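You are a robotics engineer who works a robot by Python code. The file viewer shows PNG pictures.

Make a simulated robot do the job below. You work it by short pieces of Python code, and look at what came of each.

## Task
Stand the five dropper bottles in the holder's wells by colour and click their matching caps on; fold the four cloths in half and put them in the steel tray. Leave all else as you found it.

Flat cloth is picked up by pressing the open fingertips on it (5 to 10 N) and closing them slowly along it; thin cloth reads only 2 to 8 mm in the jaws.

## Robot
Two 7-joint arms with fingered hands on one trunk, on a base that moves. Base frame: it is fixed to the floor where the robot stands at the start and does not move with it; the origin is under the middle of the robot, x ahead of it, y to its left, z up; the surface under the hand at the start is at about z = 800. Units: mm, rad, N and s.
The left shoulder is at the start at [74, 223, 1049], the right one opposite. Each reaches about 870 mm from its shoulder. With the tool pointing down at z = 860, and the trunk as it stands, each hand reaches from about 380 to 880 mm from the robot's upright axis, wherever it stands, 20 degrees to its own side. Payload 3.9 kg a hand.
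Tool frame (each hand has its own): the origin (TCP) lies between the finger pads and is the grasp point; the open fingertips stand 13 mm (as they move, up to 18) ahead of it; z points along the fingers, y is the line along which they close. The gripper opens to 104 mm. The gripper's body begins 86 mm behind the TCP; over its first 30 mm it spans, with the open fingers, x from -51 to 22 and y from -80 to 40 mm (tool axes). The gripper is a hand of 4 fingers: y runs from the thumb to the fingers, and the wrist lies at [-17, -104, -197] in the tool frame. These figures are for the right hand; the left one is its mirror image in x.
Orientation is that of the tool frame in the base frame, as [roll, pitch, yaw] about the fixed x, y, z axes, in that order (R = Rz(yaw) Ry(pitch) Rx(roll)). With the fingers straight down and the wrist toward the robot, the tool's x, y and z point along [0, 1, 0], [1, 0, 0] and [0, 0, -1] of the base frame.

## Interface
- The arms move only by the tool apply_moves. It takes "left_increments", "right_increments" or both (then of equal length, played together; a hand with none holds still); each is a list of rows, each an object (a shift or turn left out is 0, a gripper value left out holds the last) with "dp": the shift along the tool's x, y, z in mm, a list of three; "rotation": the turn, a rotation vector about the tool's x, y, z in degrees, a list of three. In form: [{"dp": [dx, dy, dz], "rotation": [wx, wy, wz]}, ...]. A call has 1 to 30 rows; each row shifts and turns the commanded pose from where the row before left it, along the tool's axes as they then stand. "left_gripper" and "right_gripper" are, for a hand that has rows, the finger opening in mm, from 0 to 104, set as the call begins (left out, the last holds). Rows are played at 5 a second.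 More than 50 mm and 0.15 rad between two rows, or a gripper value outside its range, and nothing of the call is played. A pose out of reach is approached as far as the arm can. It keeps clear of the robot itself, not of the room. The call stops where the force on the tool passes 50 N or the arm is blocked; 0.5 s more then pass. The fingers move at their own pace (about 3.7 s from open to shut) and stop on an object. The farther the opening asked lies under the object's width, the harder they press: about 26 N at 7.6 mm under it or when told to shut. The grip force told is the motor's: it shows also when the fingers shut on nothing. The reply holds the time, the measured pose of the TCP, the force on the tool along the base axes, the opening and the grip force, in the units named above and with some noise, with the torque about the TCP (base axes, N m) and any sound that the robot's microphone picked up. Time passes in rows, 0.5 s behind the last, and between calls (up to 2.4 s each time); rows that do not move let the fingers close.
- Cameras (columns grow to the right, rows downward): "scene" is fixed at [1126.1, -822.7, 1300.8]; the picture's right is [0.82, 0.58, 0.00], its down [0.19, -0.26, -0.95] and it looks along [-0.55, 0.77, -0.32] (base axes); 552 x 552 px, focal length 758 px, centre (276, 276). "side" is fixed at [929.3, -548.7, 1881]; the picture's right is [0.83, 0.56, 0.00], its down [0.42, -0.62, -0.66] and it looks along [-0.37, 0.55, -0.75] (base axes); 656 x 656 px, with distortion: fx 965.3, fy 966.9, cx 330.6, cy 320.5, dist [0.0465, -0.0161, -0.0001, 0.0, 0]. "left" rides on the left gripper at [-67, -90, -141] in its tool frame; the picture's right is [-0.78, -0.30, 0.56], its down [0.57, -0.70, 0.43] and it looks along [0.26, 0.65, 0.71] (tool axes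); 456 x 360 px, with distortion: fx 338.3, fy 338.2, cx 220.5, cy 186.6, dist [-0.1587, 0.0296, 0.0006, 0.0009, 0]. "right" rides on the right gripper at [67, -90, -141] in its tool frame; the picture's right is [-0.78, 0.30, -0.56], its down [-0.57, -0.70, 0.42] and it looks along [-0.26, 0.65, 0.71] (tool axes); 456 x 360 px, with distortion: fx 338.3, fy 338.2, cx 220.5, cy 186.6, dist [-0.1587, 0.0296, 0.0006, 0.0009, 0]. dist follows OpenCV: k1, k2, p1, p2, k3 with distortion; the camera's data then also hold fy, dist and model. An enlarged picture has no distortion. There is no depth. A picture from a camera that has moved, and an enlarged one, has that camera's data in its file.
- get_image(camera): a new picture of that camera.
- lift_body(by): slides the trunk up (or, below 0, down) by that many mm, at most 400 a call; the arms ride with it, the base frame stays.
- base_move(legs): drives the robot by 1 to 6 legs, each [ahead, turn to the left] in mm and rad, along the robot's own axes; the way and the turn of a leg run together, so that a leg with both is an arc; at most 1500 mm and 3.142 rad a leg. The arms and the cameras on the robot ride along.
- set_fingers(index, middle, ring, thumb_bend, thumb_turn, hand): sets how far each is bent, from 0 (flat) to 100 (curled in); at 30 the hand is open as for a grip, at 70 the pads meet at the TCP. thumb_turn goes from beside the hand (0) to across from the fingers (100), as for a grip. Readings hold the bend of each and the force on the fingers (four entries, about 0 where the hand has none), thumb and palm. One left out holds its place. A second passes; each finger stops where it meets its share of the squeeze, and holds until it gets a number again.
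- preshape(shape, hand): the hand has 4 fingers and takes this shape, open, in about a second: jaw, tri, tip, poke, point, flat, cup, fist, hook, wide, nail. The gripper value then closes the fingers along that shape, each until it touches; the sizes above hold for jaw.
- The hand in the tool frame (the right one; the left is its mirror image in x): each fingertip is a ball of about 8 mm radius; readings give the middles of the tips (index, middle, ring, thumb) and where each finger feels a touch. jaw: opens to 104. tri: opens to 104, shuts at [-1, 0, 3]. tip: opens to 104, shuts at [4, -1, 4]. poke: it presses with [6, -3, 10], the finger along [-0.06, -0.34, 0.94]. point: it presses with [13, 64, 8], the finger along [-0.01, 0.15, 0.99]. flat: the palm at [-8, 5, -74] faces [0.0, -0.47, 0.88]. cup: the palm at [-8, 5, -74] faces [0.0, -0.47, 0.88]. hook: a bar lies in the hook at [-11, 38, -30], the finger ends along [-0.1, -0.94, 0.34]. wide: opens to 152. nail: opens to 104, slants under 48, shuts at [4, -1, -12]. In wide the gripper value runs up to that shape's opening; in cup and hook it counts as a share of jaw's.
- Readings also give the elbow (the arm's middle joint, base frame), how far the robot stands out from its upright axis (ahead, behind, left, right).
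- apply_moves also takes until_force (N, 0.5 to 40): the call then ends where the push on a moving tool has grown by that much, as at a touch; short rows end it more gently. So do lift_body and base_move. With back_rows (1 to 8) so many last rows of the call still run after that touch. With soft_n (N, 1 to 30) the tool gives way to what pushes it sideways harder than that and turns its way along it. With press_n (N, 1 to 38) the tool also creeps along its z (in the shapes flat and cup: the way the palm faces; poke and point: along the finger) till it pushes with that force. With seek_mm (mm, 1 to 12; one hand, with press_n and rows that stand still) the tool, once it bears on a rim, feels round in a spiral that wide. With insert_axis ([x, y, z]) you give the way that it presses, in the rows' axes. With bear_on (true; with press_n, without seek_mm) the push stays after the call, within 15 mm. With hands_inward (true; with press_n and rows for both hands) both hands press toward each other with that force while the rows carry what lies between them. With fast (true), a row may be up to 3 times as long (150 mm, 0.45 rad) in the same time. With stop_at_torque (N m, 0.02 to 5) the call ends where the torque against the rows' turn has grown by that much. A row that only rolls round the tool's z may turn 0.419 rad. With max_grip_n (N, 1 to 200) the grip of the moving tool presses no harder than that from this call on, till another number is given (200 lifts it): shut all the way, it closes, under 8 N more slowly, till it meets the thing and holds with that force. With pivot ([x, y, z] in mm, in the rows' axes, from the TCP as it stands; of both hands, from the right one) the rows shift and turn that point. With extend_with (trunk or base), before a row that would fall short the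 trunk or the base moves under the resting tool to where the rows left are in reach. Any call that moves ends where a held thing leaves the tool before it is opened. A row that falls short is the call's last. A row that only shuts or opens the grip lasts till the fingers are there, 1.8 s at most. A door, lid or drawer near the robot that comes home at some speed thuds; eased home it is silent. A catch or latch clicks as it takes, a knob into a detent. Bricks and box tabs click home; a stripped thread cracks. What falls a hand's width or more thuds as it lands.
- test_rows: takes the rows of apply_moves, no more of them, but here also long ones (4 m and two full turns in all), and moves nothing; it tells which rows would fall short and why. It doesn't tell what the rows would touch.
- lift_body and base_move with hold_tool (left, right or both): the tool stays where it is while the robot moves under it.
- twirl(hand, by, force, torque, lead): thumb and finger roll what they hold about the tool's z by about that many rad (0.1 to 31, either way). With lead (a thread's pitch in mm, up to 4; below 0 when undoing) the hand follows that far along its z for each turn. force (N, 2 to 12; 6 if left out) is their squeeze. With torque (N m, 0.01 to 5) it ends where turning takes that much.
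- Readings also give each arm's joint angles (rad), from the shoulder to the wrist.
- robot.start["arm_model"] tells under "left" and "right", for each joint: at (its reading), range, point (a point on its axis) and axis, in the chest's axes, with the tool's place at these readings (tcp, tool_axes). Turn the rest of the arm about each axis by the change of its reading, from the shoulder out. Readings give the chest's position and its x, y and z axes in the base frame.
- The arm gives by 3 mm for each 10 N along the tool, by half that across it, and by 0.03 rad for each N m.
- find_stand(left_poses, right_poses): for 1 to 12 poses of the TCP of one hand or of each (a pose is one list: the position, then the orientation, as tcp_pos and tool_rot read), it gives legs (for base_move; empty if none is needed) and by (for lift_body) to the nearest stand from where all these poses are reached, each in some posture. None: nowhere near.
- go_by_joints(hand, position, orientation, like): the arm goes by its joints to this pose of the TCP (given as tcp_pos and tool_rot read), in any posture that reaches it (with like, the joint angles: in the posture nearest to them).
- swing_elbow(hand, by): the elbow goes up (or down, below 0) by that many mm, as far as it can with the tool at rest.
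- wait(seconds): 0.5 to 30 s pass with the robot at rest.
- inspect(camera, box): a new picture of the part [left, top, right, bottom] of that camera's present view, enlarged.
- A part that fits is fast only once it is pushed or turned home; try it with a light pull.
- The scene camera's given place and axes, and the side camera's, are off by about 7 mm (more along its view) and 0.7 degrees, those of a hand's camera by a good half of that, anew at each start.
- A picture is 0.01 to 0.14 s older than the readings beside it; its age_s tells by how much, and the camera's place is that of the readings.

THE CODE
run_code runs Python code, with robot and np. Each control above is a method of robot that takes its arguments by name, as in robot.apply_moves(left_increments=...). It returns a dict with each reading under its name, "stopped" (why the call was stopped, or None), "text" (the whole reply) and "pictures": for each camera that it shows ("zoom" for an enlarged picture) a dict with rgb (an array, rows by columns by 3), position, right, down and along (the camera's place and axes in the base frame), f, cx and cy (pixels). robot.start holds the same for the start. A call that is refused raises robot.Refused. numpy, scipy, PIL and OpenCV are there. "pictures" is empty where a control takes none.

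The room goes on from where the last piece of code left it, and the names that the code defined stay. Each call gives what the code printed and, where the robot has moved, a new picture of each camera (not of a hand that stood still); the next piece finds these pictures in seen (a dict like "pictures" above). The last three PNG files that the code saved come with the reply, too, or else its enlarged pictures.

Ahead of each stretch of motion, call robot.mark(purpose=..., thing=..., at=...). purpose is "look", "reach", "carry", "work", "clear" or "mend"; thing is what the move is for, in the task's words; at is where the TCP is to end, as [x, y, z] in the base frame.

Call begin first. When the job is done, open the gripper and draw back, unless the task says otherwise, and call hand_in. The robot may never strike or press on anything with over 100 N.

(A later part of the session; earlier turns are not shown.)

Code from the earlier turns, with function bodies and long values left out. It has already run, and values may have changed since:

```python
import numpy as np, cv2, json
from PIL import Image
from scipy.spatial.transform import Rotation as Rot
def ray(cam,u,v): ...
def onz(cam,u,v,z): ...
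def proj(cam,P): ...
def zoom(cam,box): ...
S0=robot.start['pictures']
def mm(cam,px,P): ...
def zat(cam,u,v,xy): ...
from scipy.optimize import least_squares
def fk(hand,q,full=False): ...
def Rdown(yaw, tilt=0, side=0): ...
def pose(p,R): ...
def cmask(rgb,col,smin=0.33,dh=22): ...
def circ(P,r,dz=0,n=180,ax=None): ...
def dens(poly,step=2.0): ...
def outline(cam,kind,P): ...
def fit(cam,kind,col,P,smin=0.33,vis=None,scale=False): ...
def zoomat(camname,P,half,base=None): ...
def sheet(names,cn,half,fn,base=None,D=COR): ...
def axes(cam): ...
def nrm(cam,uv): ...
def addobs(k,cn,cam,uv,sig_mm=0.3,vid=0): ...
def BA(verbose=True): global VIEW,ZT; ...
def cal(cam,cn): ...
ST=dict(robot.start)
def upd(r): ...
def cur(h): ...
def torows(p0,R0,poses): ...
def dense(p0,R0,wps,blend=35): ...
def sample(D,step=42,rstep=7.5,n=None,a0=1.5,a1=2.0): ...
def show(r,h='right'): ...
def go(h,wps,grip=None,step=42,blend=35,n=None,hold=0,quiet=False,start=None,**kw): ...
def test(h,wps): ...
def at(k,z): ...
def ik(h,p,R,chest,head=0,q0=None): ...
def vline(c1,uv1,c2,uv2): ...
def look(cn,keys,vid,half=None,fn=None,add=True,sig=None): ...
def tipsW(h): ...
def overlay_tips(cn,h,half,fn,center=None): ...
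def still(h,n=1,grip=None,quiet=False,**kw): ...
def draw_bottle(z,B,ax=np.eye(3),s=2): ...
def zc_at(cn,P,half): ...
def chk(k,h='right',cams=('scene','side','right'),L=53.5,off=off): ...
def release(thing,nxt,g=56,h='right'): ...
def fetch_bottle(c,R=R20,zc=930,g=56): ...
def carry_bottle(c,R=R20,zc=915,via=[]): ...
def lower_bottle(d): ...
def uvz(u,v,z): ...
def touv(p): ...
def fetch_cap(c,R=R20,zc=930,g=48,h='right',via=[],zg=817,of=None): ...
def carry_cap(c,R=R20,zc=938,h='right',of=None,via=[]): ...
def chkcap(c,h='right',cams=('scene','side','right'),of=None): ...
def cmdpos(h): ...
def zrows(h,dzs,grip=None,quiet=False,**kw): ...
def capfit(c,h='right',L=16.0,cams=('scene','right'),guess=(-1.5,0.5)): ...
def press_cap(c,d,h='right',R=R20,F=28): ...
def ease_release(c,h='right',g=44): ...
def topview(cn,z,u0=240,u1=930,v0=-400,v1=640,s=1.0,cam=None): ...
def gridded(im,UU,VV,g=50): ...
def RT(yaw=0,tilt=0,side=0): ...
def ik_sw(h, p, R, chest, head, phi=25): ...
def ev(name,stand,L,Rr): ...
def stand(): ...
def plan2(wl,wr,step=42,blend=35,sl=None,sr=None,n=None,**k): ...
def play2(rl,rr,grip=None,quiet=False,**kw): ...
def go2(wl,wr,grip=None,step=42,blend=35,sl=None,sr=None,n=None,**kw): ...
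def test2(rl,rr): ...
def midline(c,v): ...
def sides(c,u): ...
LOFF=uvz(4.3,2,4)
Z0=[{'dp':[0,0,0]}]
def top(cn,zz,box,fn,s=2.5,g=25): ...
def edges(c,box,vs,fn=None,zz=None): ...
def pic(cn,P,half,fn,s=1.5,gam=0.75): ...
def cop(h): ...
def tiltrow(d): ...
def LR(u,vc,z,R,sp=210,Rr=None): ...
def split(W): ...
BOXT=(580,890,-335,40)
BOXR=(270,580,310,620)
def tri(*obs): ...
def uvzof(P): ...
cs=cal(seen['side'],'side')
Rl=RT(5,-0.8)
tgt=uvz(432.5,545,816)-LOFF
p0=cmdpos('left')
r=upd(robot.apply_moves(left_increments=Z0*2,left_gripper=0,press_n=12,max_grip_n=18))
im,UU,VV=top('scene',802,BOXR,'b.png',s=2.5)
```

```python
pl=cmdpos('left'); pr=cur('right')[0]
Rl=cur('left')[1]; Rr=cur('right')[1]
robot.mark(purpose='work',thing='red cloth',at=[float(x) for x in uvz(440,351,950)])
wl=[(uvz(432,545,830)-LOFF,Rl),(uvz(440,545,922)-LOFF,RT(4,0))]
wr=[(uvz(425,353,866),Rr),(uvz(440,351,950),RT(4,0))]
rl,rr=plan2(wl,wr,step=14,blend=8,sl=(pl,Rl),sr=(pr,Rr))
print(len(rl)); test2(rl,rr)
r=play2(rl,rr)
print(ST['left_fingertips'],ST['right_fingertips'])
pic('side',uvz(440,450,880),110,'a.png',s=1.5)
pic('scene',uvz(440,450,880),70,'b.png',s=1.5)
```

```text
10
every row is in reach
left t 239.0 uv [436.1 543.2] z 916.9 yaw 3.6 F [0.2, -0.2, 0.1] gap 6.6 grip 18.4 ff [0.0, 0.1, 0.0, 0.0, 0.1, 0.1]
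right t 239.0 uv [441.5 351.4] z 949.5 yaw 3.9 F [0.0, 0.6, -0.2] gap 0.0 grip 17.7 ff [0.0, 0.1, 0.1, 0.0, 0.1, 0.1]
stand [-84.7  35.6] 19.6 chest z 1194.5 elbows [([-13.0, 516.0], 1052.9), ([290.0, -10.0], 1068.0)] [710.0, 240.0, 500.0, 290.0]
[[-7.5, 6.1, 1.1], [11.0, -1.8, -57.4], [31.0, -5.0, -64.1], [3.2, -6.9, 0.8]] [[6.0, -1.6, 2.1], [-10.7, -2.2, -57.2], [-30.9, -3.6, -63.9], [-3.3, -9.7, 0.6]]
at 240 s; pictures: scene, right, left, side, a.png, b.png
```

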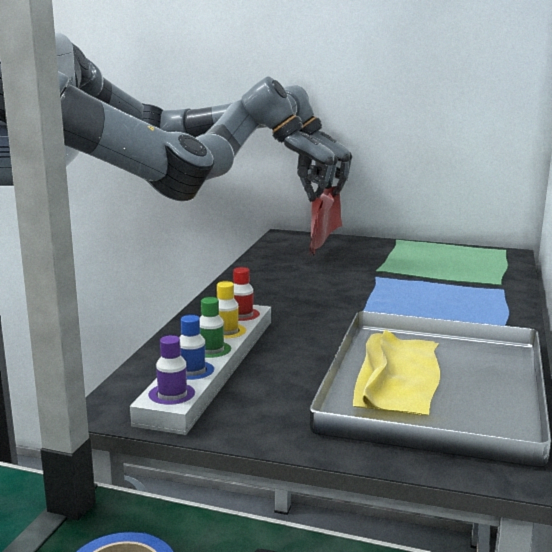

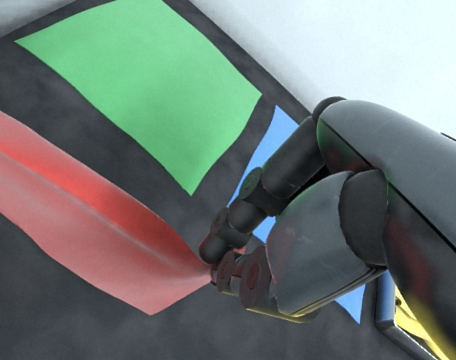

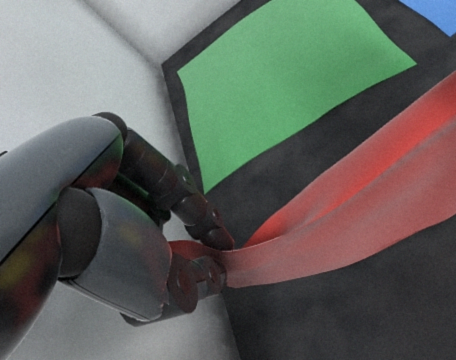

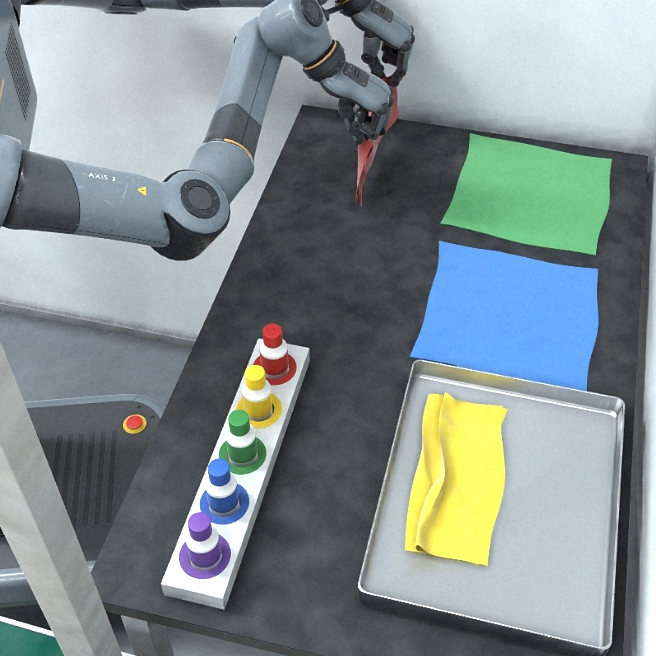

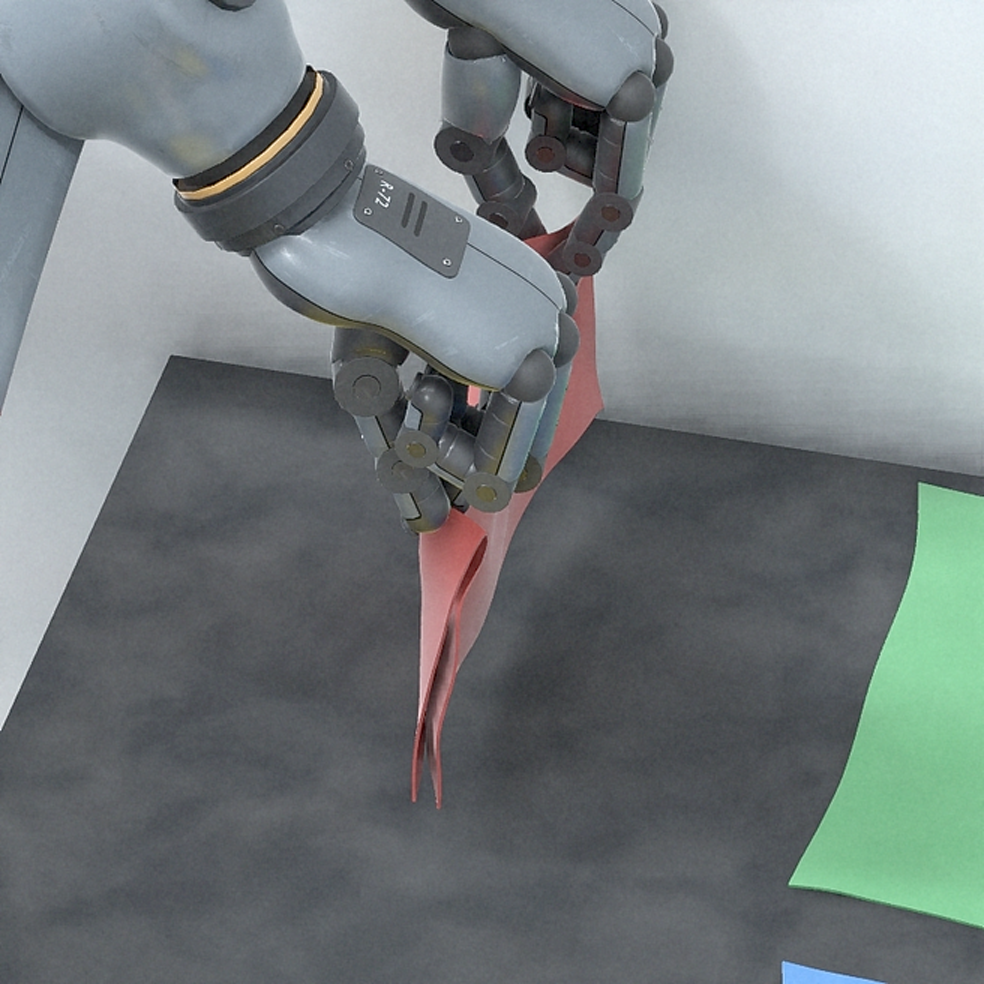

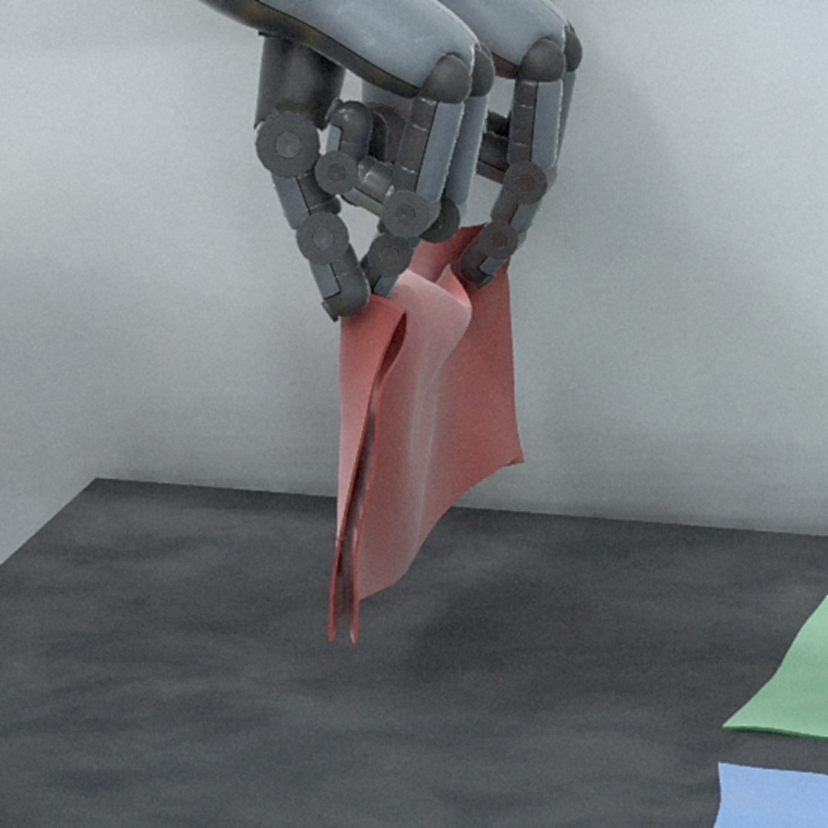

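```python
zs=pic('side',uvz(440,450,880),110,'a.png',s=1.5)
zc=pic('scene',uvz(440,450,880),70,'b.png',s=1.5)
print('right bottom',uvzof(tri((zs,425,805,1.5),(zc,343,641,1.5))),'left bottom',uvzof(tri((zs,602,408,1.5),(zc,522,462,1.5))))
x,y,h=ST['robot x, y, heading']
def after_turn(p,a):
    c=np.array([x,y,0]); return c+Rot.from_euler('z',a).apply(p-c)
for hh in('left','right'): print(hh,uvzof(after_turn(cur(hh)[0],np.radians(-30))))
import os
for f in('a.png','b.png'): os.remove(f)
```

```text
right bottom [440.9 331.6 826.4] left bottom [457.5 576.  830.6]
left [620.1 214.8 916.9]
right [528.9  46.  949.5]
at 240 s; pictures: 643_zoom.png, 645_zoom.png
```

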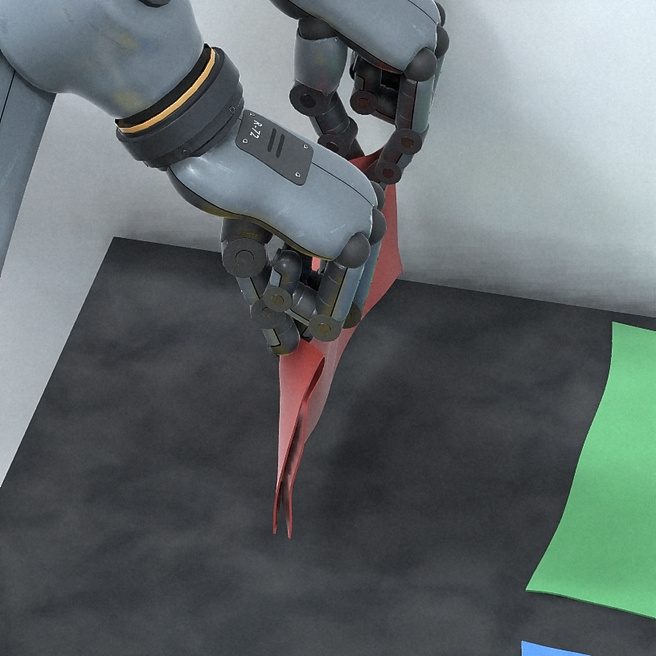

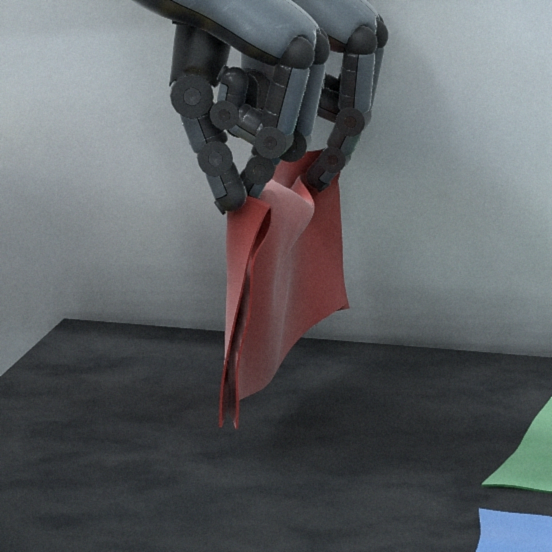

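```python
for st in [(55,53,-5,150),(60,52,-8,150),(70,45,-5,150)]:
    ev('red start',st,((787,-27,901),RT(0,15)),((787,-221,929),RT(0,15)))
    ev('red end',st,((698,-27,824),RT(0,22)),((667,-221,824),RT(0,18)))
    ev('red out',st,((660,-27,880),RT(0,8)),((640,-221,880),RT(0,8)))
    ev('blue',st,((707,283,812),RT(0,0)),((706,83,812),RT(0,0)))
    ev('blue up',st,((707,283,960),RT(0,0)),((706,83,960),RT(0,0)))
    ev('far start',st,((860,-35,925),RT(0,20)),((860,-235,925),RT(0,20)))
    ev('far end',st,((750,-35,825),RT(0,20)),((750,-235,825),RT(0,20)))
    s2=(st[0],st[1],22,150)
    ev('green',s2,((712,543,812),RT(7,0)),((700,354,812),RT(4,0)))
    ev('green up',s2,((712,543,950),RT(7,0)),((700,354,950),RT(4,0)))
    print()
im,UU,VV=top('side',812,BOXT,'a.png',s=2.2)
```

```text
red start   (55, 53, -5, 150) | l e0 j2 0.75 q4 1.19 q6 -1.10 elb [424.3 266.8] 1085 phi25 | r e0 j4 1.05 q4 1.46 q6 -0.82 elb [ 307.4 -360.2] 1083 phi25 
red end     (55, 53, -5, 150) | l e0 j6 0.81 q4 1.41 q6 -1.20 elb [390.5 301.5] 1033 phi25 | r e0 j4 0.77 q4 1.75 q6 -0.70 elb [ 199.3 -392.2] 1027 phi25 
red out     (55, 53, -5, 150) | l e0 j6 0.61 q4 1.67 q6 -1.40 elb [406.7 316.4] 1062 phi25 | r e0 j4 0.55 q4 1.96 q6 -0.99 elb [ 203.7 -407.3] 1050 phi25 
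blue        (55, 53, -5, 150) | l e0 j4 0.84 q4 1.68 q6 -0.98 elb [295.  463.7] 1040 phi25 | r e0 j2 0.65 q4 1.20 q6 -1.09 elb [ 373.9 -193.7] 1063 phi25 
blue up     (55, 53, -5, 150) | l e0 j4 0.62 q4 1.90 q6 -1.27 elb [311.6 483.9] 1089 phi25 | r e0 j6 0.63 q4 1.45 q6 -1.37 elb [ 395.3 -214.1] 1114 phi25 
far start   (55, 53, -5, 150) | l e0 j2 0.59 q4 0.76 q6 -0.86 elb [431.3 207.3] 1115 phi25 | r e0 j4 1.02 q4 1.05 q6 -0.57 elb [ 351.2 -316. ] 1098 phi25 
far end     (55, 53, -5, 150) | l e0 j2 0.72 q4 1.18 q6 -1.06 elb [402.2 268.6] 1046 phi25 | r e0 j4 1.10 q4 1.41 q6 -0.56 elb [ 260.9 -363.9] 1035 phi25 
green       (55, 53, 22, 150) | l e0 j4 0.48 q4 0.52 q6 -0.64 elb [290.7 425.7] 1109 phi25 | r e0 j2 0.50 q4 0.79 q6 -1.12 elb [439.1  27.1] 1087 phi25 
green up    (55, 53, 22, 150) | l e0 j4 0.93 q4 0.97 q6 -0.96 elb [259.9 483.5] 1141 phi25 | r e0 j6 0.59 q4 1.10 q6 -1.42 elb [471.6   3. ] 1130 phi25 

red start   (60, 52, -8, 150) | l e0 j2 0.84 q4 1.30 q6 -1.15 elb [436.7 276.1] 1079 phi25 | r e0 j4 1.08 q4 1.43 q6 -0.81 elb [ 306.9 -359. ] 1085 phi25 
red end     (60, 52, -8, 150) | l e0 j6 0.77 q4 1.49 q6 -1.24 elb [402.3 306.8] 1031 phi25 | r e0 j4 0.79 q4 1.72 q6 -0.70 elb [ 199.9 -393.3] 1028 phi25 
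red out     (60, 52, -8, 150) | l e0 j6 0.58 q4 1.74 q6 -1.43 elb [418.4 320.5] 1059 phi25 | r e0 j4 0.57 q4 1.94 q6 -0.99 elb [ 204.4 -408.6] 1051 phi25 
blue        (60, 52, -8, 150) | l e0 j4 0.78 q4 1.74 q6 -0.99 elb [295.9 465.7] 1038 phi25 | r e0 j2 0.57 q4 1.15 q6 -1.07 elb [ 369.2 -189. ] 1066 phi25 
blue up     (60, 52, -8, 150) | l e0 j4 0.56 q4 1.96 q6 -1.29 elb [313.3 485.5] 1086 phi25 | r e0 j6 0.65 q4 1.40 q6 -1.36 elb [ 390.4 -210.8] 1117 phi25 
far start   (60, 52, -8, 150) | l e0 j2 0.71 q4 0.92 q6 -0.94 elb [447.1 225.6] 1105 phi25 | r e0 j4 0.97 q4 1.00 q6 -0.55 elb [ 350.7 -312.1] 1102 phi25 
far end     (60, 52, -8, 150) | l e0 j2 0.80 q4 1.27 q6 -1.11 elb [414.4 276.9] 1042 phi25 | r e0 j4 1.13 q4 1.38 q6 -0.55 elb [ 261.  -363.6] 1036 phi25 
green       (60, 52, 22, 150) | l e0 j4 0.58 q4 0.61 q6 -0.67 elb [284.4 437.7] 1102 phi25 | r e0 j2 0.51 q4 0.82 q6 -1.14 elb [444.6  24. ] 1085 phi25 
green up    (60, 52, 22, 150) | l e0 j4 0.97 q4 1.01 q6 -0.97 elb [259.3 487.2] 1138 phi25 | r e0 j6 0.58 q4 1.12 q6 -1.43 elb [476.6   1.2] 1129 phi25 

red start   (70, 45, -5, 150) | l e0 j2 0.80 q4 1.30 q6 -1.15 elb [435.9 275.5] 1079 phi25 | r e0 j4 0.97 q4 1.54 q6 -0.85 elb [ 313.3 -374.3] 1079 phi25 
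red end     (70, 45, -5, 150) | l e0 j6 0.78 q4 1.49 q6 -1.23 elb [401.3 306.4] 1031 phi25 | r e0 j4 0.71 q4 1.80 q6 -0.73 elb [ 205.1 -403.1] 1026 phi25 
red out     (70, 45, -5, 150) | l e0 j6 0.58 q4 1.74 q6 -1.42 elb [417.4 320.1] 1059 phi25 | r e0 j4 0.50 q4 2.02 q6 -1.01 elb [ 210.  -417.8] 1049 phi25 
blue        (70, 45, -5, 150) | l e0 j4 0.78 q4 1.73 q6 -0.99 elb [295.1 464.2] 1039 phi25 | r e0 j2 0.65 q4 1.26 q6 -1.13 elb [ 386.9 -205. ] 1060 phi25 
blue up     (70, 45, -5, 150) | l e0 j4 0.56 q4 1.95 q6 -1.28 elb [312.3 484.1] 1086 phi25 | r e0 j6 0.60 q4 1.50 q6 -1.41 elb [ 409.1 -223.2] 1111 phi25 
far start   (70, 45, -5, 150) | l e0 j2 0.67 q4 0.92 q6 -0.94 elb [446.4 224.9] 1105 phi25 | r e0 j2 1.11 q4 1.16 q6 -0.61 elb [ 355.3 -335.3] 1091 phi25 
far end     (70, 45, -5, 150) | l e0 j2 0.76 q4 1.27 q6 -1.10 elb [413.5 276.4] 1042 phi25 | r e0 j4 1.03 q4 1.48 q6 -0.59 elb [ 265.4 -377.1] 1032 phi25 
green       (70, 45, 22, 150) | l e0 j4 0.68 q4 0.71 q6 -0.69 elb [280.1 445.7] 1095 phi25 | r e0 j2 0.49 q4 0.83 q6 -1.15 elb [452.1  20.3] 1085 phi25 
green up    (70, 45, 22, 150) | l e0 j4 1.02 q4 1.06 q6 -0.98 elb [259.2 488.6] 1135 phi25 | r e0 j6 0.56 q4 1.13 q6 -1.45 elb [484.4  -1.5] 1128 phi25
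at 240 s; pictures: a.png
```

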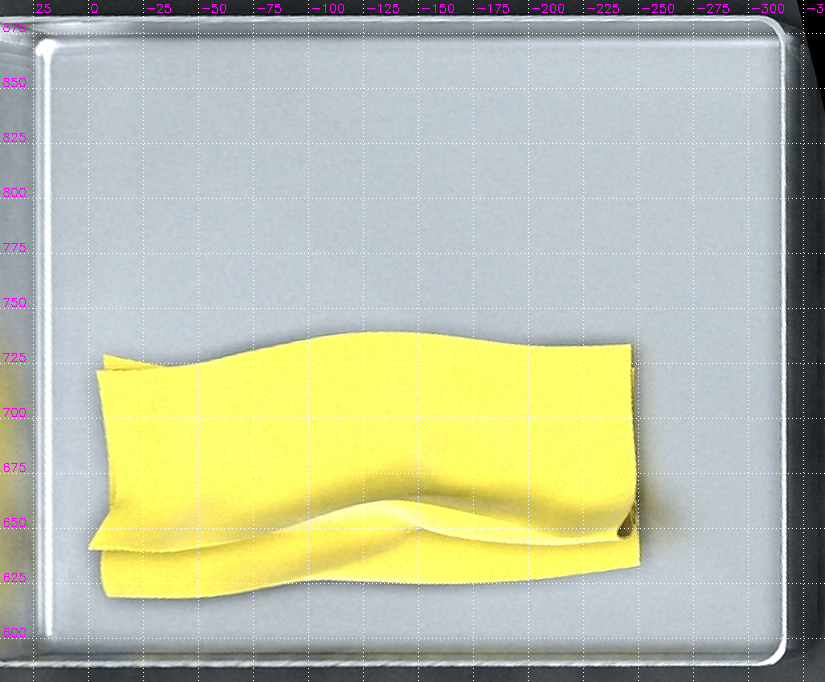

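```python
z=robot.inspect(camera='scene',box=[0,330,330,552])['pictures']['zoom']
Image.fromarray((255*(z['rgb']/255.)**0.6).astype(np.uint8)).resize((z['rgb'].shape[1]*3//2,z['rgb'].shape[0]*3//2)).save('a.png')
z=robot.inspect(camera='side',box=[0,200,330,656])['pictures']['zoom']
Image.fromarray((255*(z['rgb']/255.)**0.7).astype(np.uint8)).save('b.png')
cs=cal(seen['side'],'side')
for zz in (200,250,300,350): print(zz,[uvzof(onz(cs,*px,zz)).tolist() for px in [(135,400),(165,425),(0,403),(135,424)]])
print(robot.start.get('stands out'))
```

```text
200 [[-32.6, 290.6, 200.0], [53.7, 244.2, 200.0], [-310.4, 213.0, 200.0], [-8.8, 231.3, 200.0]]
250 [[-11.3, 257.2, 250.0], [72.5, 212.2, 250.0], [-280.8, 181.9, 250.0], [11.8, 199.6, 250.0]]
300 [[10.1, 223.8, 300.0], [91.3, 180.2, 300.0], [-251.2, 150.8, 300.0], [32.5, 168.0, 300.0]]
350 [[31.4, 190.5, 350.0], [110.1, 148.2, 350.0], [-221.6, 119.7, 350.0], [53.1, 136.4, 350.0]]
[680.0, 240.0, 580.0, 410.0]
at 240 s; pictures: a.png, b.png
```

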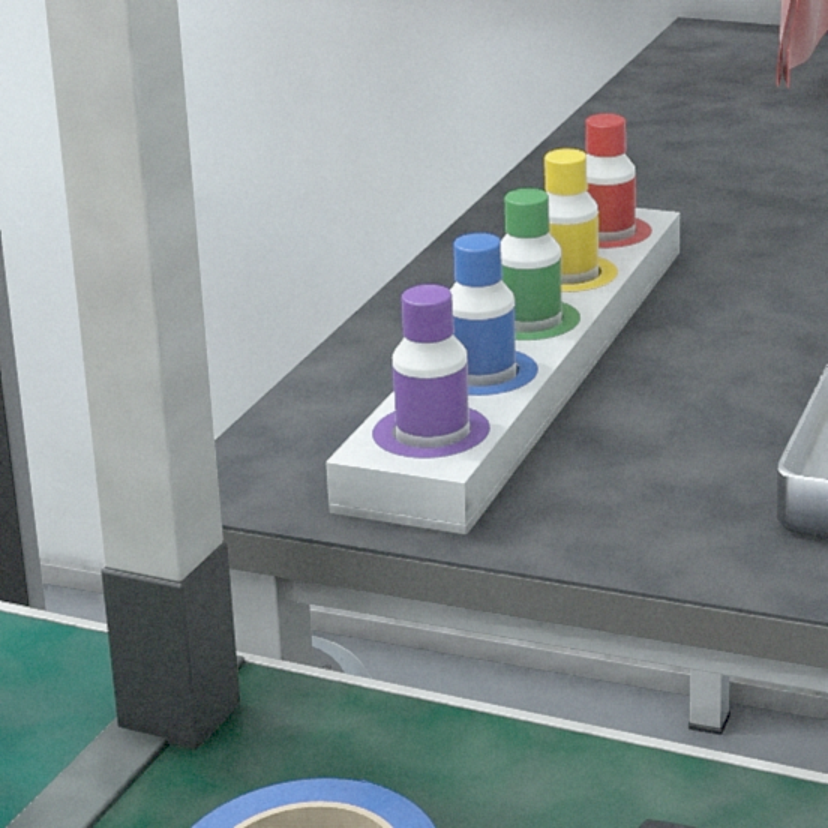

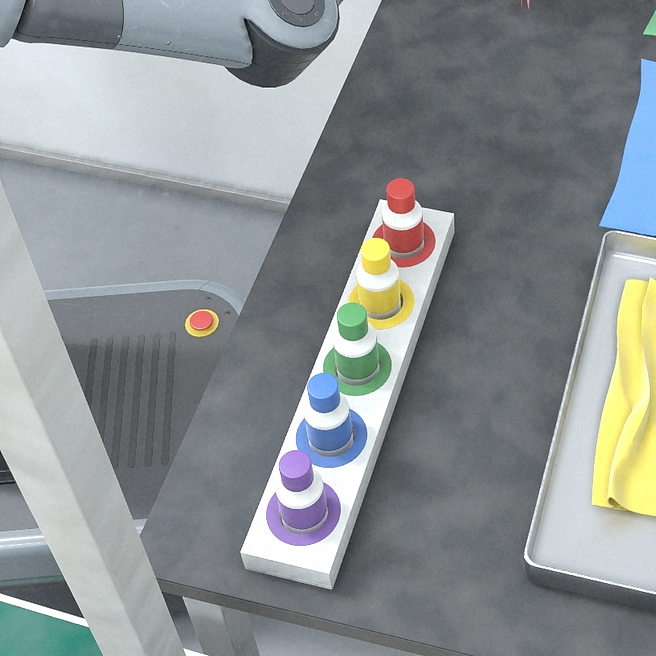

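```python
z=cal(robot.inspect(camera='scene',box=[0,330,330,552])['pictures']['zoom'],'scene')
v=(255*(z['rgb']/255.)**0.6).astype(np.uint8).copy()
for zz,col in ((0,(255,0,0)),(120,(255,255,0)),(250,(0,255,255))):
    pp=proj(z,[uvz(305,-350,zz),uvz(305,580,zz)]).astype(int); cv2.line(v,tuple(map(int,pp[0])),tuple(map(int,pp[1])),col,1)
Image.fromarray(v).resize((828,828)).save('a.png')
x,y,h=ST['robot x, y, heading']
def arc(x,y,h,d,a):
    if abs(a)<1e-6: return x+d*np.cos(h),y+d*np.sin(h),h
    r=d/a; return x+r*(np.sin(h+a)-np.sin(h)),y-r*(np.cos(h+a)-np.cos(h)),h+a
for d,a in [(155,-0.45),(155,-0.48)]:
    X,Y,H=arc(x,y,h,d,a); print(touv(np.array([X,Y,0])),np.degrees(H)-20)
    for hh in('left','right'):
        p=cur(hh)[0]; q=np.array([X,Y,0])+Rot.from_euler('z',a).apply(p-np.array([x,y,0])); print(hh,uvzof(q))
```

```text
[67.9 53.7] -6.134421357834082
left [757.6 284.2 916.9]
right [679.1 109.1 949.5]
[68.  51.4] -7.853294743226549
left [764.3 261.1 916.9]
right [680.6  88.5 949.5]
at 240 s; pictures: a.png
```

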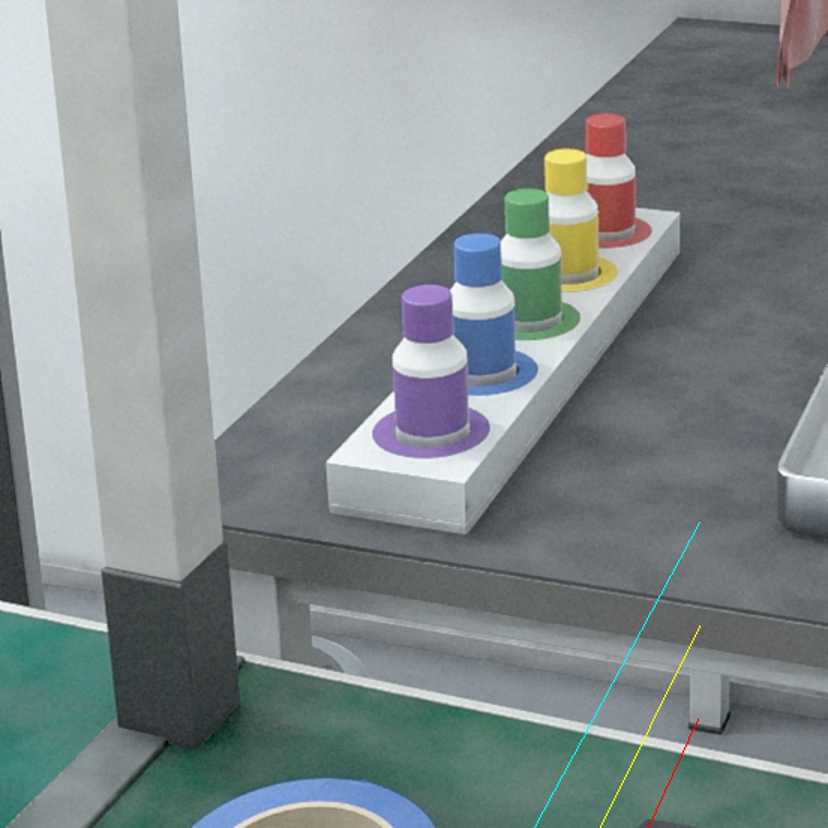

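```python
robot.mark(purpose='carry',thing='red cloth',at=[float(x) for x in uvz(667,-221,826)])
r=upd(robot.base_move(legs=[[155,-0.45]])); print(r['stopped']); stand()
for hh in('left','right'): print(hh,uvzof(cur(hh)[0]),ST[hh+'_finger_gap'],ST[hh+'_gripper_force'])
print([l for l in r['text'].split('\n') if not l.startswith(('left','right','clock','trunk','robot x','stands','chest'))])
c=(cur('left')[0]+cur('right')[0])/2-np.array([0,0,50])
zs=pic('side',c,120,'a.png',s=1.3)
zc=pic('scene',c,90,'b.png',s=1.5)
```

```text
None
stand [61.4 55.5] -5.7 chest z 1194.8 elbows [([334.0, 457.0], 1052.9), ([385.0, -147.0], 1067.1)] [710.0, 240.0, 500.0, 290.0]
left [752.5 290.3 916.7] 6.6 17.8
right [674.9 114.5 949.8] 0.0 18.1
[]
at 243 s; pictures: scene, right, left, side, a.png, b.png
```

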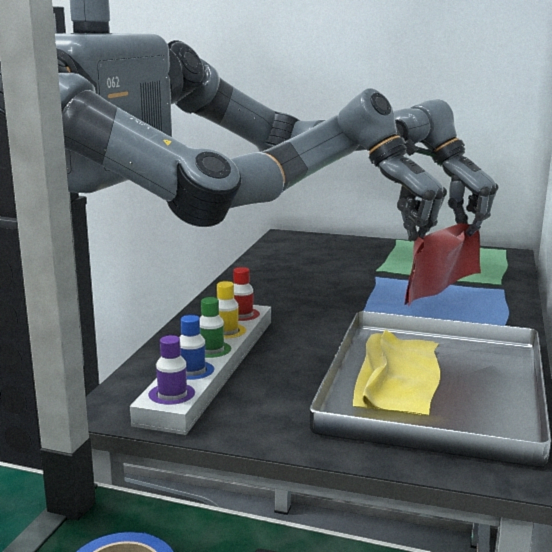

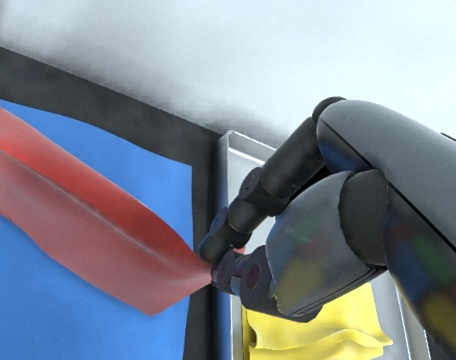

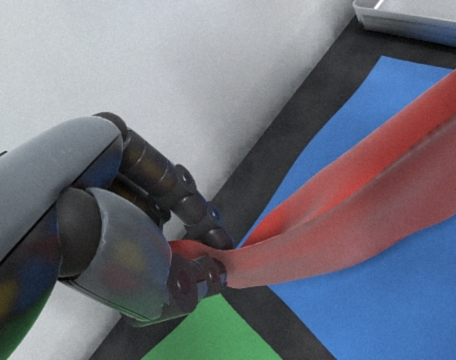

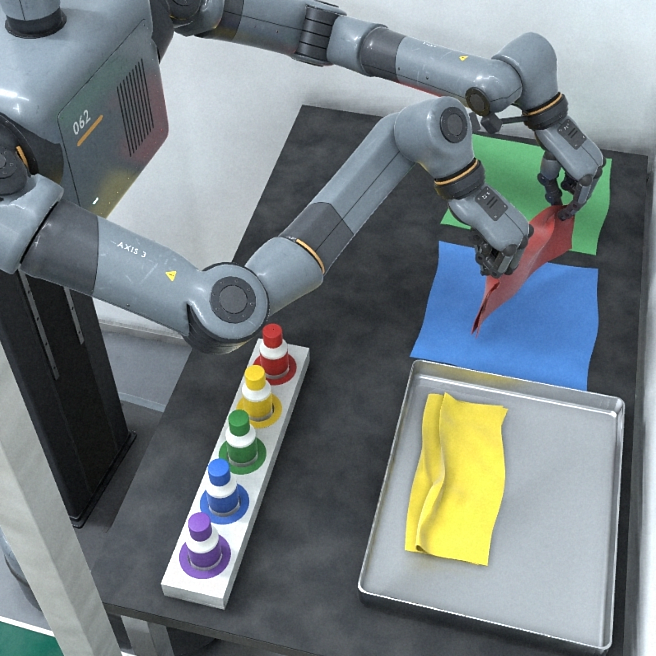

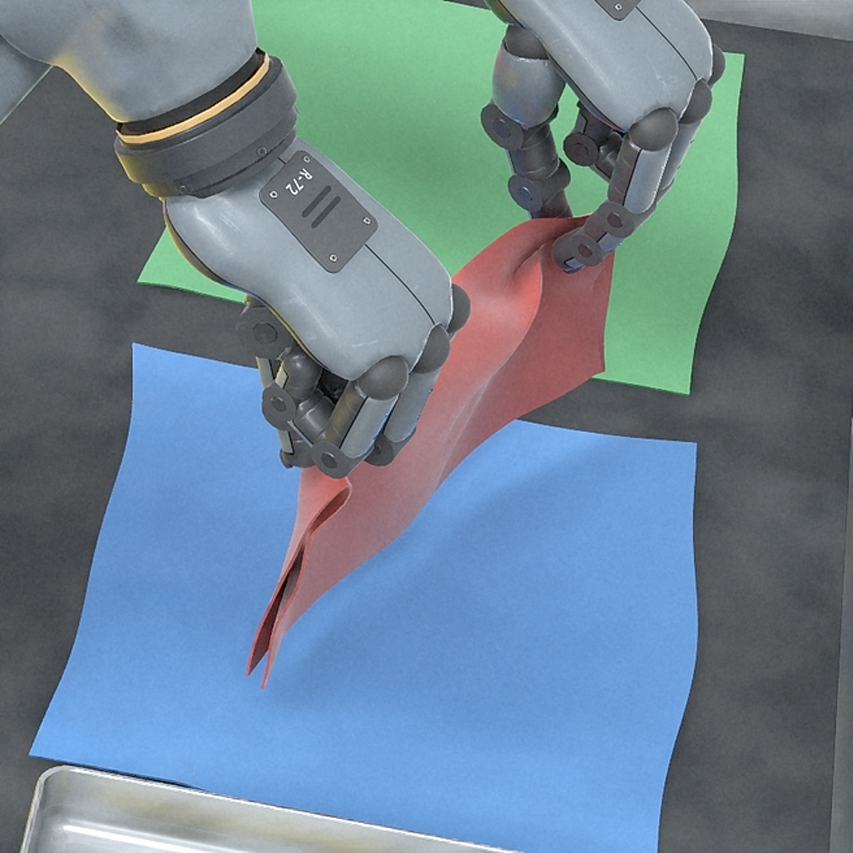

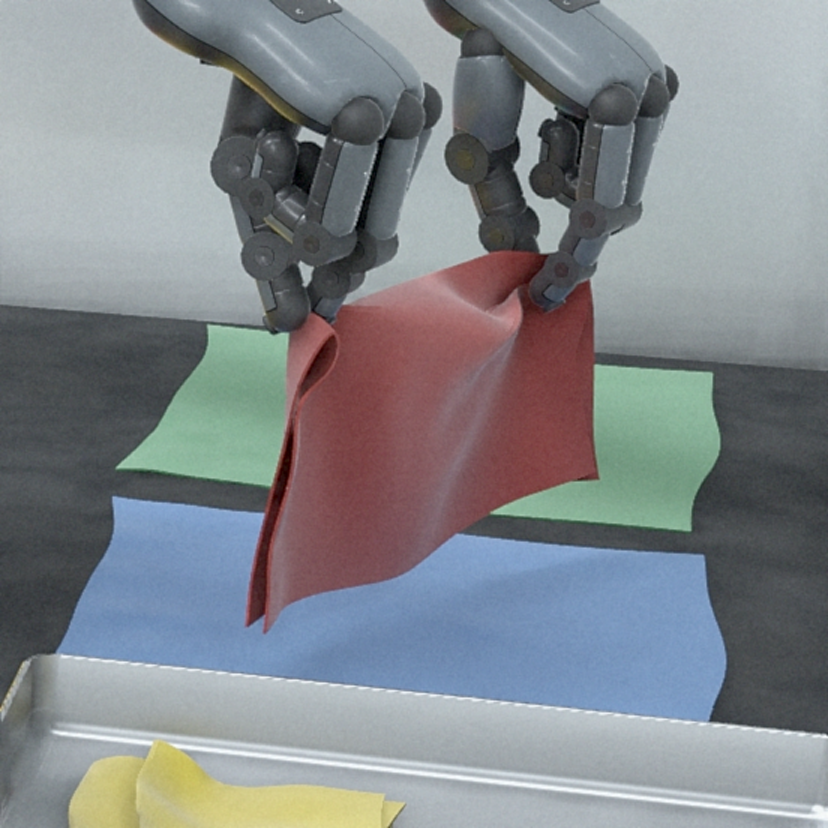

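```python
def yts(R):
    f=lambda x: Rot.from_matrix(RT(*x).T@R).as_rotvec()
    return least_squares(f,[0,0,0]).x
def state(h,cmd=False):
    p,R=cur(h)
    if cmd: p=cmdpos(h)
    if h=='left': p=p+LOFF
    return np.r_[touv(p),p[2],yts(R)]
def sync(W,steps,cmd=False,blend=1.6,ramp=(2,2),s0=None):
    # W: list of (left,right) with u,v,z,yaw,tilt[,side]; steps: mm per row on each leg
    pad=lambda a: np.r_[a,np.zeros(6-len(a))]
    X=[np.r_[state('left',cmd),state('right',cmd)] if s0 is None else s0]+[np.r_[pad(a),pad(b)] for a,b in W]; X=np.array(X,float)
    if np.isscalar(steps): steps=[steps]*len(W)
    T=[0]
    for i in range(len(W)):
        d=X[i+1]-X[i]; T.append(T[-1]+max(np.linalg.norm(d[:3])/steps[i],np.linalg.norm(d[6:9])/steps[i],np.linalg.norm(d[3:6])/6,np.linalg.norm(d[9:])/6,0.3))
    n=int(np.ceil(T[-1]+blend)); tt=np.linspace(-blend/2,T[-1]+blend/2,n+1)[1:]
    S=[np.mean([[np.interp(t+e,T,X[:,k]) for k in range(12)] for e in np.linspace(-blend/2,blend/2,15)],0) for t in tt]
    P=lambda s,off: (uvz(*s[:3])-off,RT(*s[3:6]))
    rl=torows(*P(X[0][:6],LOFF),[P(s[:6],LOFF) for s in S]); rr=torows(*P(X[0][6:],0),[P(s[6:],0) for s in S])
    S=np.array(S); print('rows',n,'spacing',np.linalg.norm(S[:,:3]-S[:,6:9],axis=1).round().tolist())
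    return rl,rr,S
print(state('left').round(1),state('right').round(1))
W=[((760,250,948,-14,4),(708,64,976,-14,4)),
   ((797,-32,938,0,15),(797,-226,966,0,15)),
   ((797,-32,895,0,17),(797,-226,927,0,16)),
   ((765,-32,878,0,19),(755,-226,905,0,17)),
   ((735,-32,854,0,21),(715,-226,870,0,18)),
   ((712,-32,836,0,23),(685,-226,842,0,18)),
   ((699,-32,826,0,24),(668,-226,826,0,18))]
rl,rr,S=sync(W,[28,34,20,17,17,17,14])
print(S[:,[0,1,2,6,7,8]].round())
test2(rl,rr)
```

```text
[756.8 292.3 920.7 -21.7  -0.   -0.5] [674.9 114.5 949.8 -21.4  -0.3  -0. ]
rows 26 spacing [197.0, 196.0, 195.0, 195.0, 194.0, 194.0, 194.0, 194.0, 194.0, 194.0, 195.0, 196.0, 196.0, 196.0, 196.0, 196.0, 196.0, 196.0, 196.0, 196.0, 196.0, 196.0, 196.0, 196.0, 196.0, 196.0]
[[ 757.  287.  924.  679.  108.  953.]
 [ 758.  272.  934.  691.   90.  962.]
 [ 760.  253.  944.  704.   69.  972.]
 [ 763.  228.  947.  715.   41.  975.]
 [ 767.  198.  946.  725.   10.  974.]
 [ 771.  167.  945.  734.  -21.  973.]
 [ 775.  137.  944.  744.  -53.  972.]
 [ 779.  106.  943.  753.  -84.  971.]
 [ 783.   76.  942.  763. -115.  970.]
 [ 787.   45.  941.  773. -146.  969.]
 [ 791.   15.  940.  782. -178.  968.]
 [ 795.  -14.  938.  791. -208.  966.]
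 [ 797.  -30.  928.  796. -224.  957.]
 [ 797.  -32.  910.  797. -226.  941.]
 [ 793.  -32.  895.  792. -226.  927.]
 [ 784.  -32.  888.  779. -226.  918.]
 [ 773.  -32.  882.  765. -226.  910.]
 [ 762.  -32.  875.  751. -226.  901.]
 [ 753.  -32.  868.  739. -226.  891.]
 [ 744.  -32.  861.  726. -226.  880.]
 [ 734.  -32.  854.  714. -226.  869.]
 [ 725.  -32.  846.  702. -226.  858.]
 [ 716.  -32.  839.  690. -226.  847.]
 [ 708.  -32.  833.  680. -226.  837.]
 [ 701.  -32.  828.  671. -226.  829.]
 [ 699.  -32.  826.  668. -226.  826.]]
every row is in reach
at 243 s; pictures: scene, side
```

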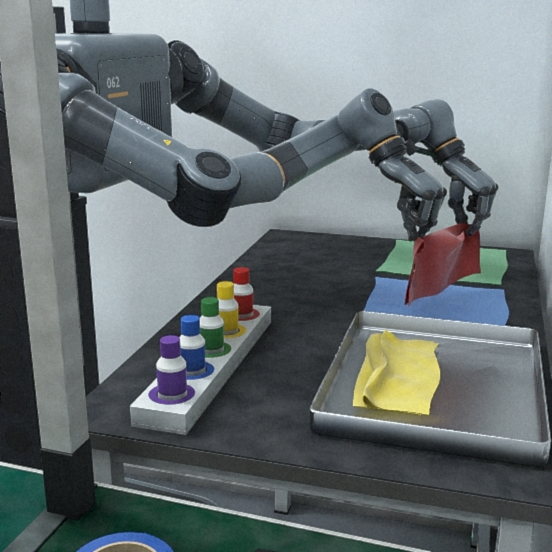

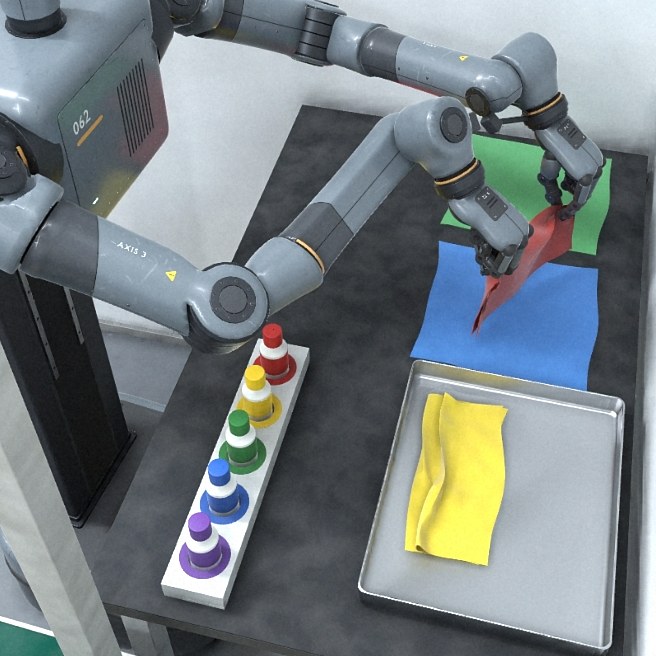

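```python
W[1]=((800,-32,940,0,15),(800,-226,968,0,15)); W[2]=((800,-32,905,0,17),(802,-226,936,0,16))
rl,rr,S=sync(W,[28,34,20,17,17,17,14])
r=play2(rl,rr)
zs=pic('side',uvz(720,-130,815),130,'a.png',s=1.4)
zc=pic('scene',uvz(720,-130,815),100,'b.png',s=1.6)
```

```text
rows 26 spacing [197.0, 196.0, 195.0, 195.0, 194.0, 194.0, 194.0, 194.0, 194.0, 194.0, 195.0, 196.0, 196.0, 196.0, 196.0, 196.0, 196.0, 196.0, 196.0, 196.0, 196.0, 196.0, 196.0, 196.0, 196.0, 196.0]
left t 248.7 uv [694.9 -35. ] z 821.4 yaw -0.1 F [-0.2, -0.5, -0.5] gap 6.6 grip 18.4 ff [0.0, 0.0, 0.0, 0.1, 0.0, 0.0]
right t 248.7 uv [ 667.8 -226.5] z 826.1 yaw -0.1 F [0.3, 0.7, -0.1] gap 0.0 grip 17.1 ff [0.0, 0.1, 0.1, 0.0, 0.0, 0.0]
stand [61.4 55.5] -5.7 chest z 1194.7 elbows [([345.0, 279.0], 968.0), ([193.0, -387.0], 1014.9)] [660.0, 240.0, 320.0, 510.0]
at 249 s; pictures: scene, right, left, side, a.png, b.png
```

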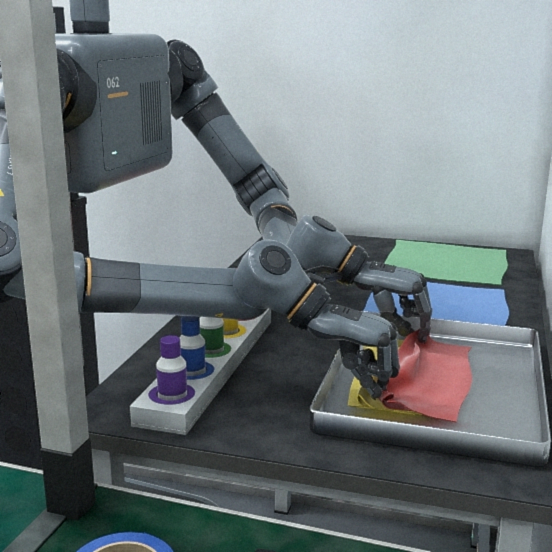

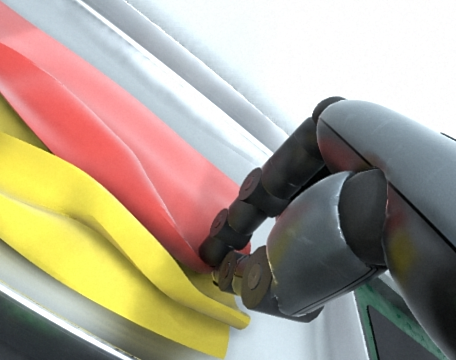

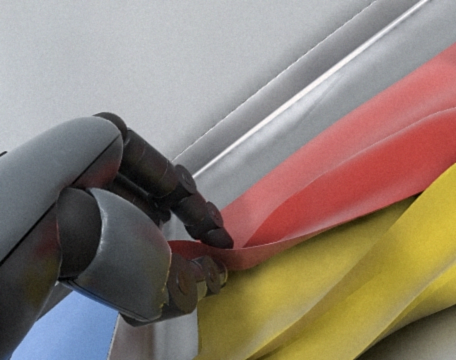

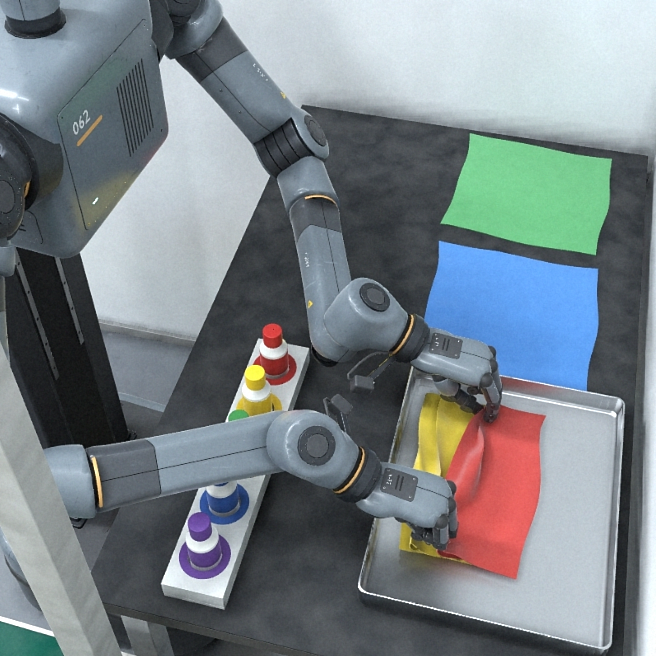

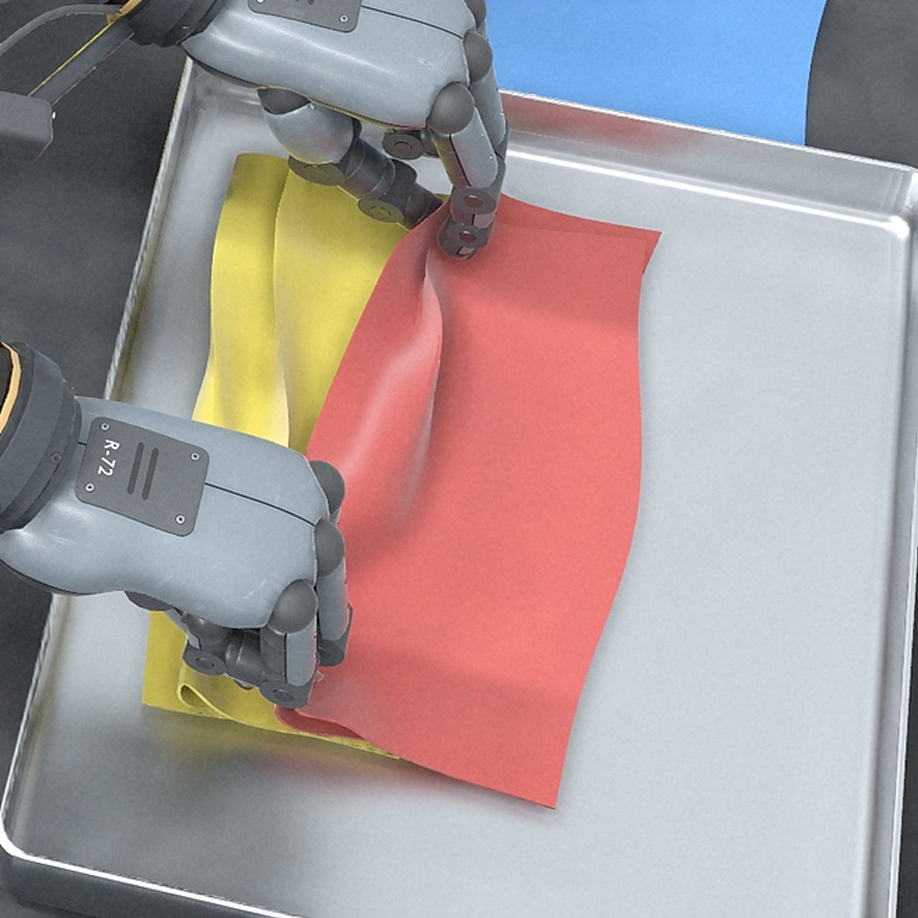

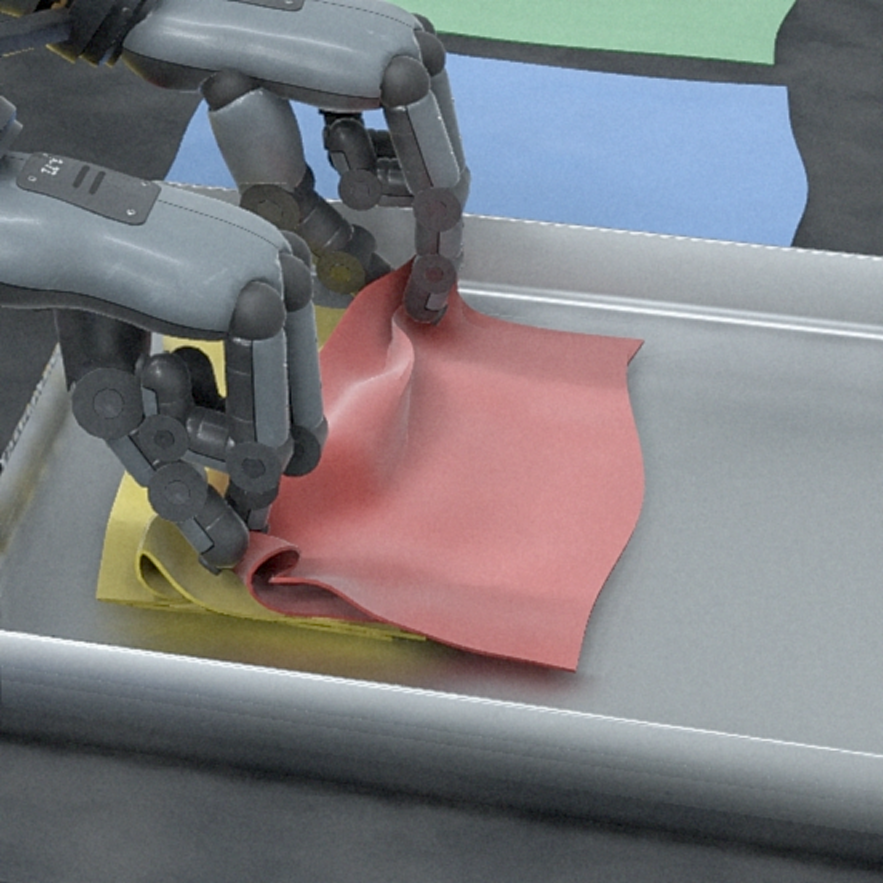

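```python
robot.mark(purpose='clear',thing='red cloth',at=[float(x) for x in uvz(648,-215,872)])
r=play2(Z0,Z0,grip=22,quiet=True)
W=[((680,-32,828,0,23),(658,-226,831,0,17)),
   ((664,-32,838,0,19),(648,-226,846,0,13)),
   ((660,-20,872,0,10),(648,-215,872,0,8))]
rl,rr,S=sync(W,[11,14,20],blend=1.2)
test2(rl,rr)
r=play2(rl,rr)
zs=pic('side',uvz(720,-130,815),130,'a.png',s=1.4)
zc=pic('scene',uvz(720,-130,815),100,'b.png',s=1.6)
```

```text
rows 7 spacing [196.0, 195.0, 195.0, 195.0, 195.0, 195.0, 195.0]
every row is in reach
left t 252.6 uv [655.2 -21.6] z 868.1 yaw -0.1 F [-0.1, 0.2, -0.3] gap 21.7 grip 0.0 ff [0.0, 0.0, 0.0, 0.0, 0.0, 0.0]
right t 252.6 uv [ 647.9 -215.4] z 872.0 yaw -0.0 F [0.3, 0.1, -0.3] gap 23.1 grip 0.1 ff [0.1, 0.0, 0.0, 0.0, 0.1, 0.1]
stand [61.4 55.5] -5.7 chest z 1194.7 elbows [([343.0, 288.0], 967.9), ([214.0, -410.0], 1057.0)] [650.0, 240.0, 320.0, 530.0]
at 253 s; pictures: scene, right, left, side, a.png, b.png
```

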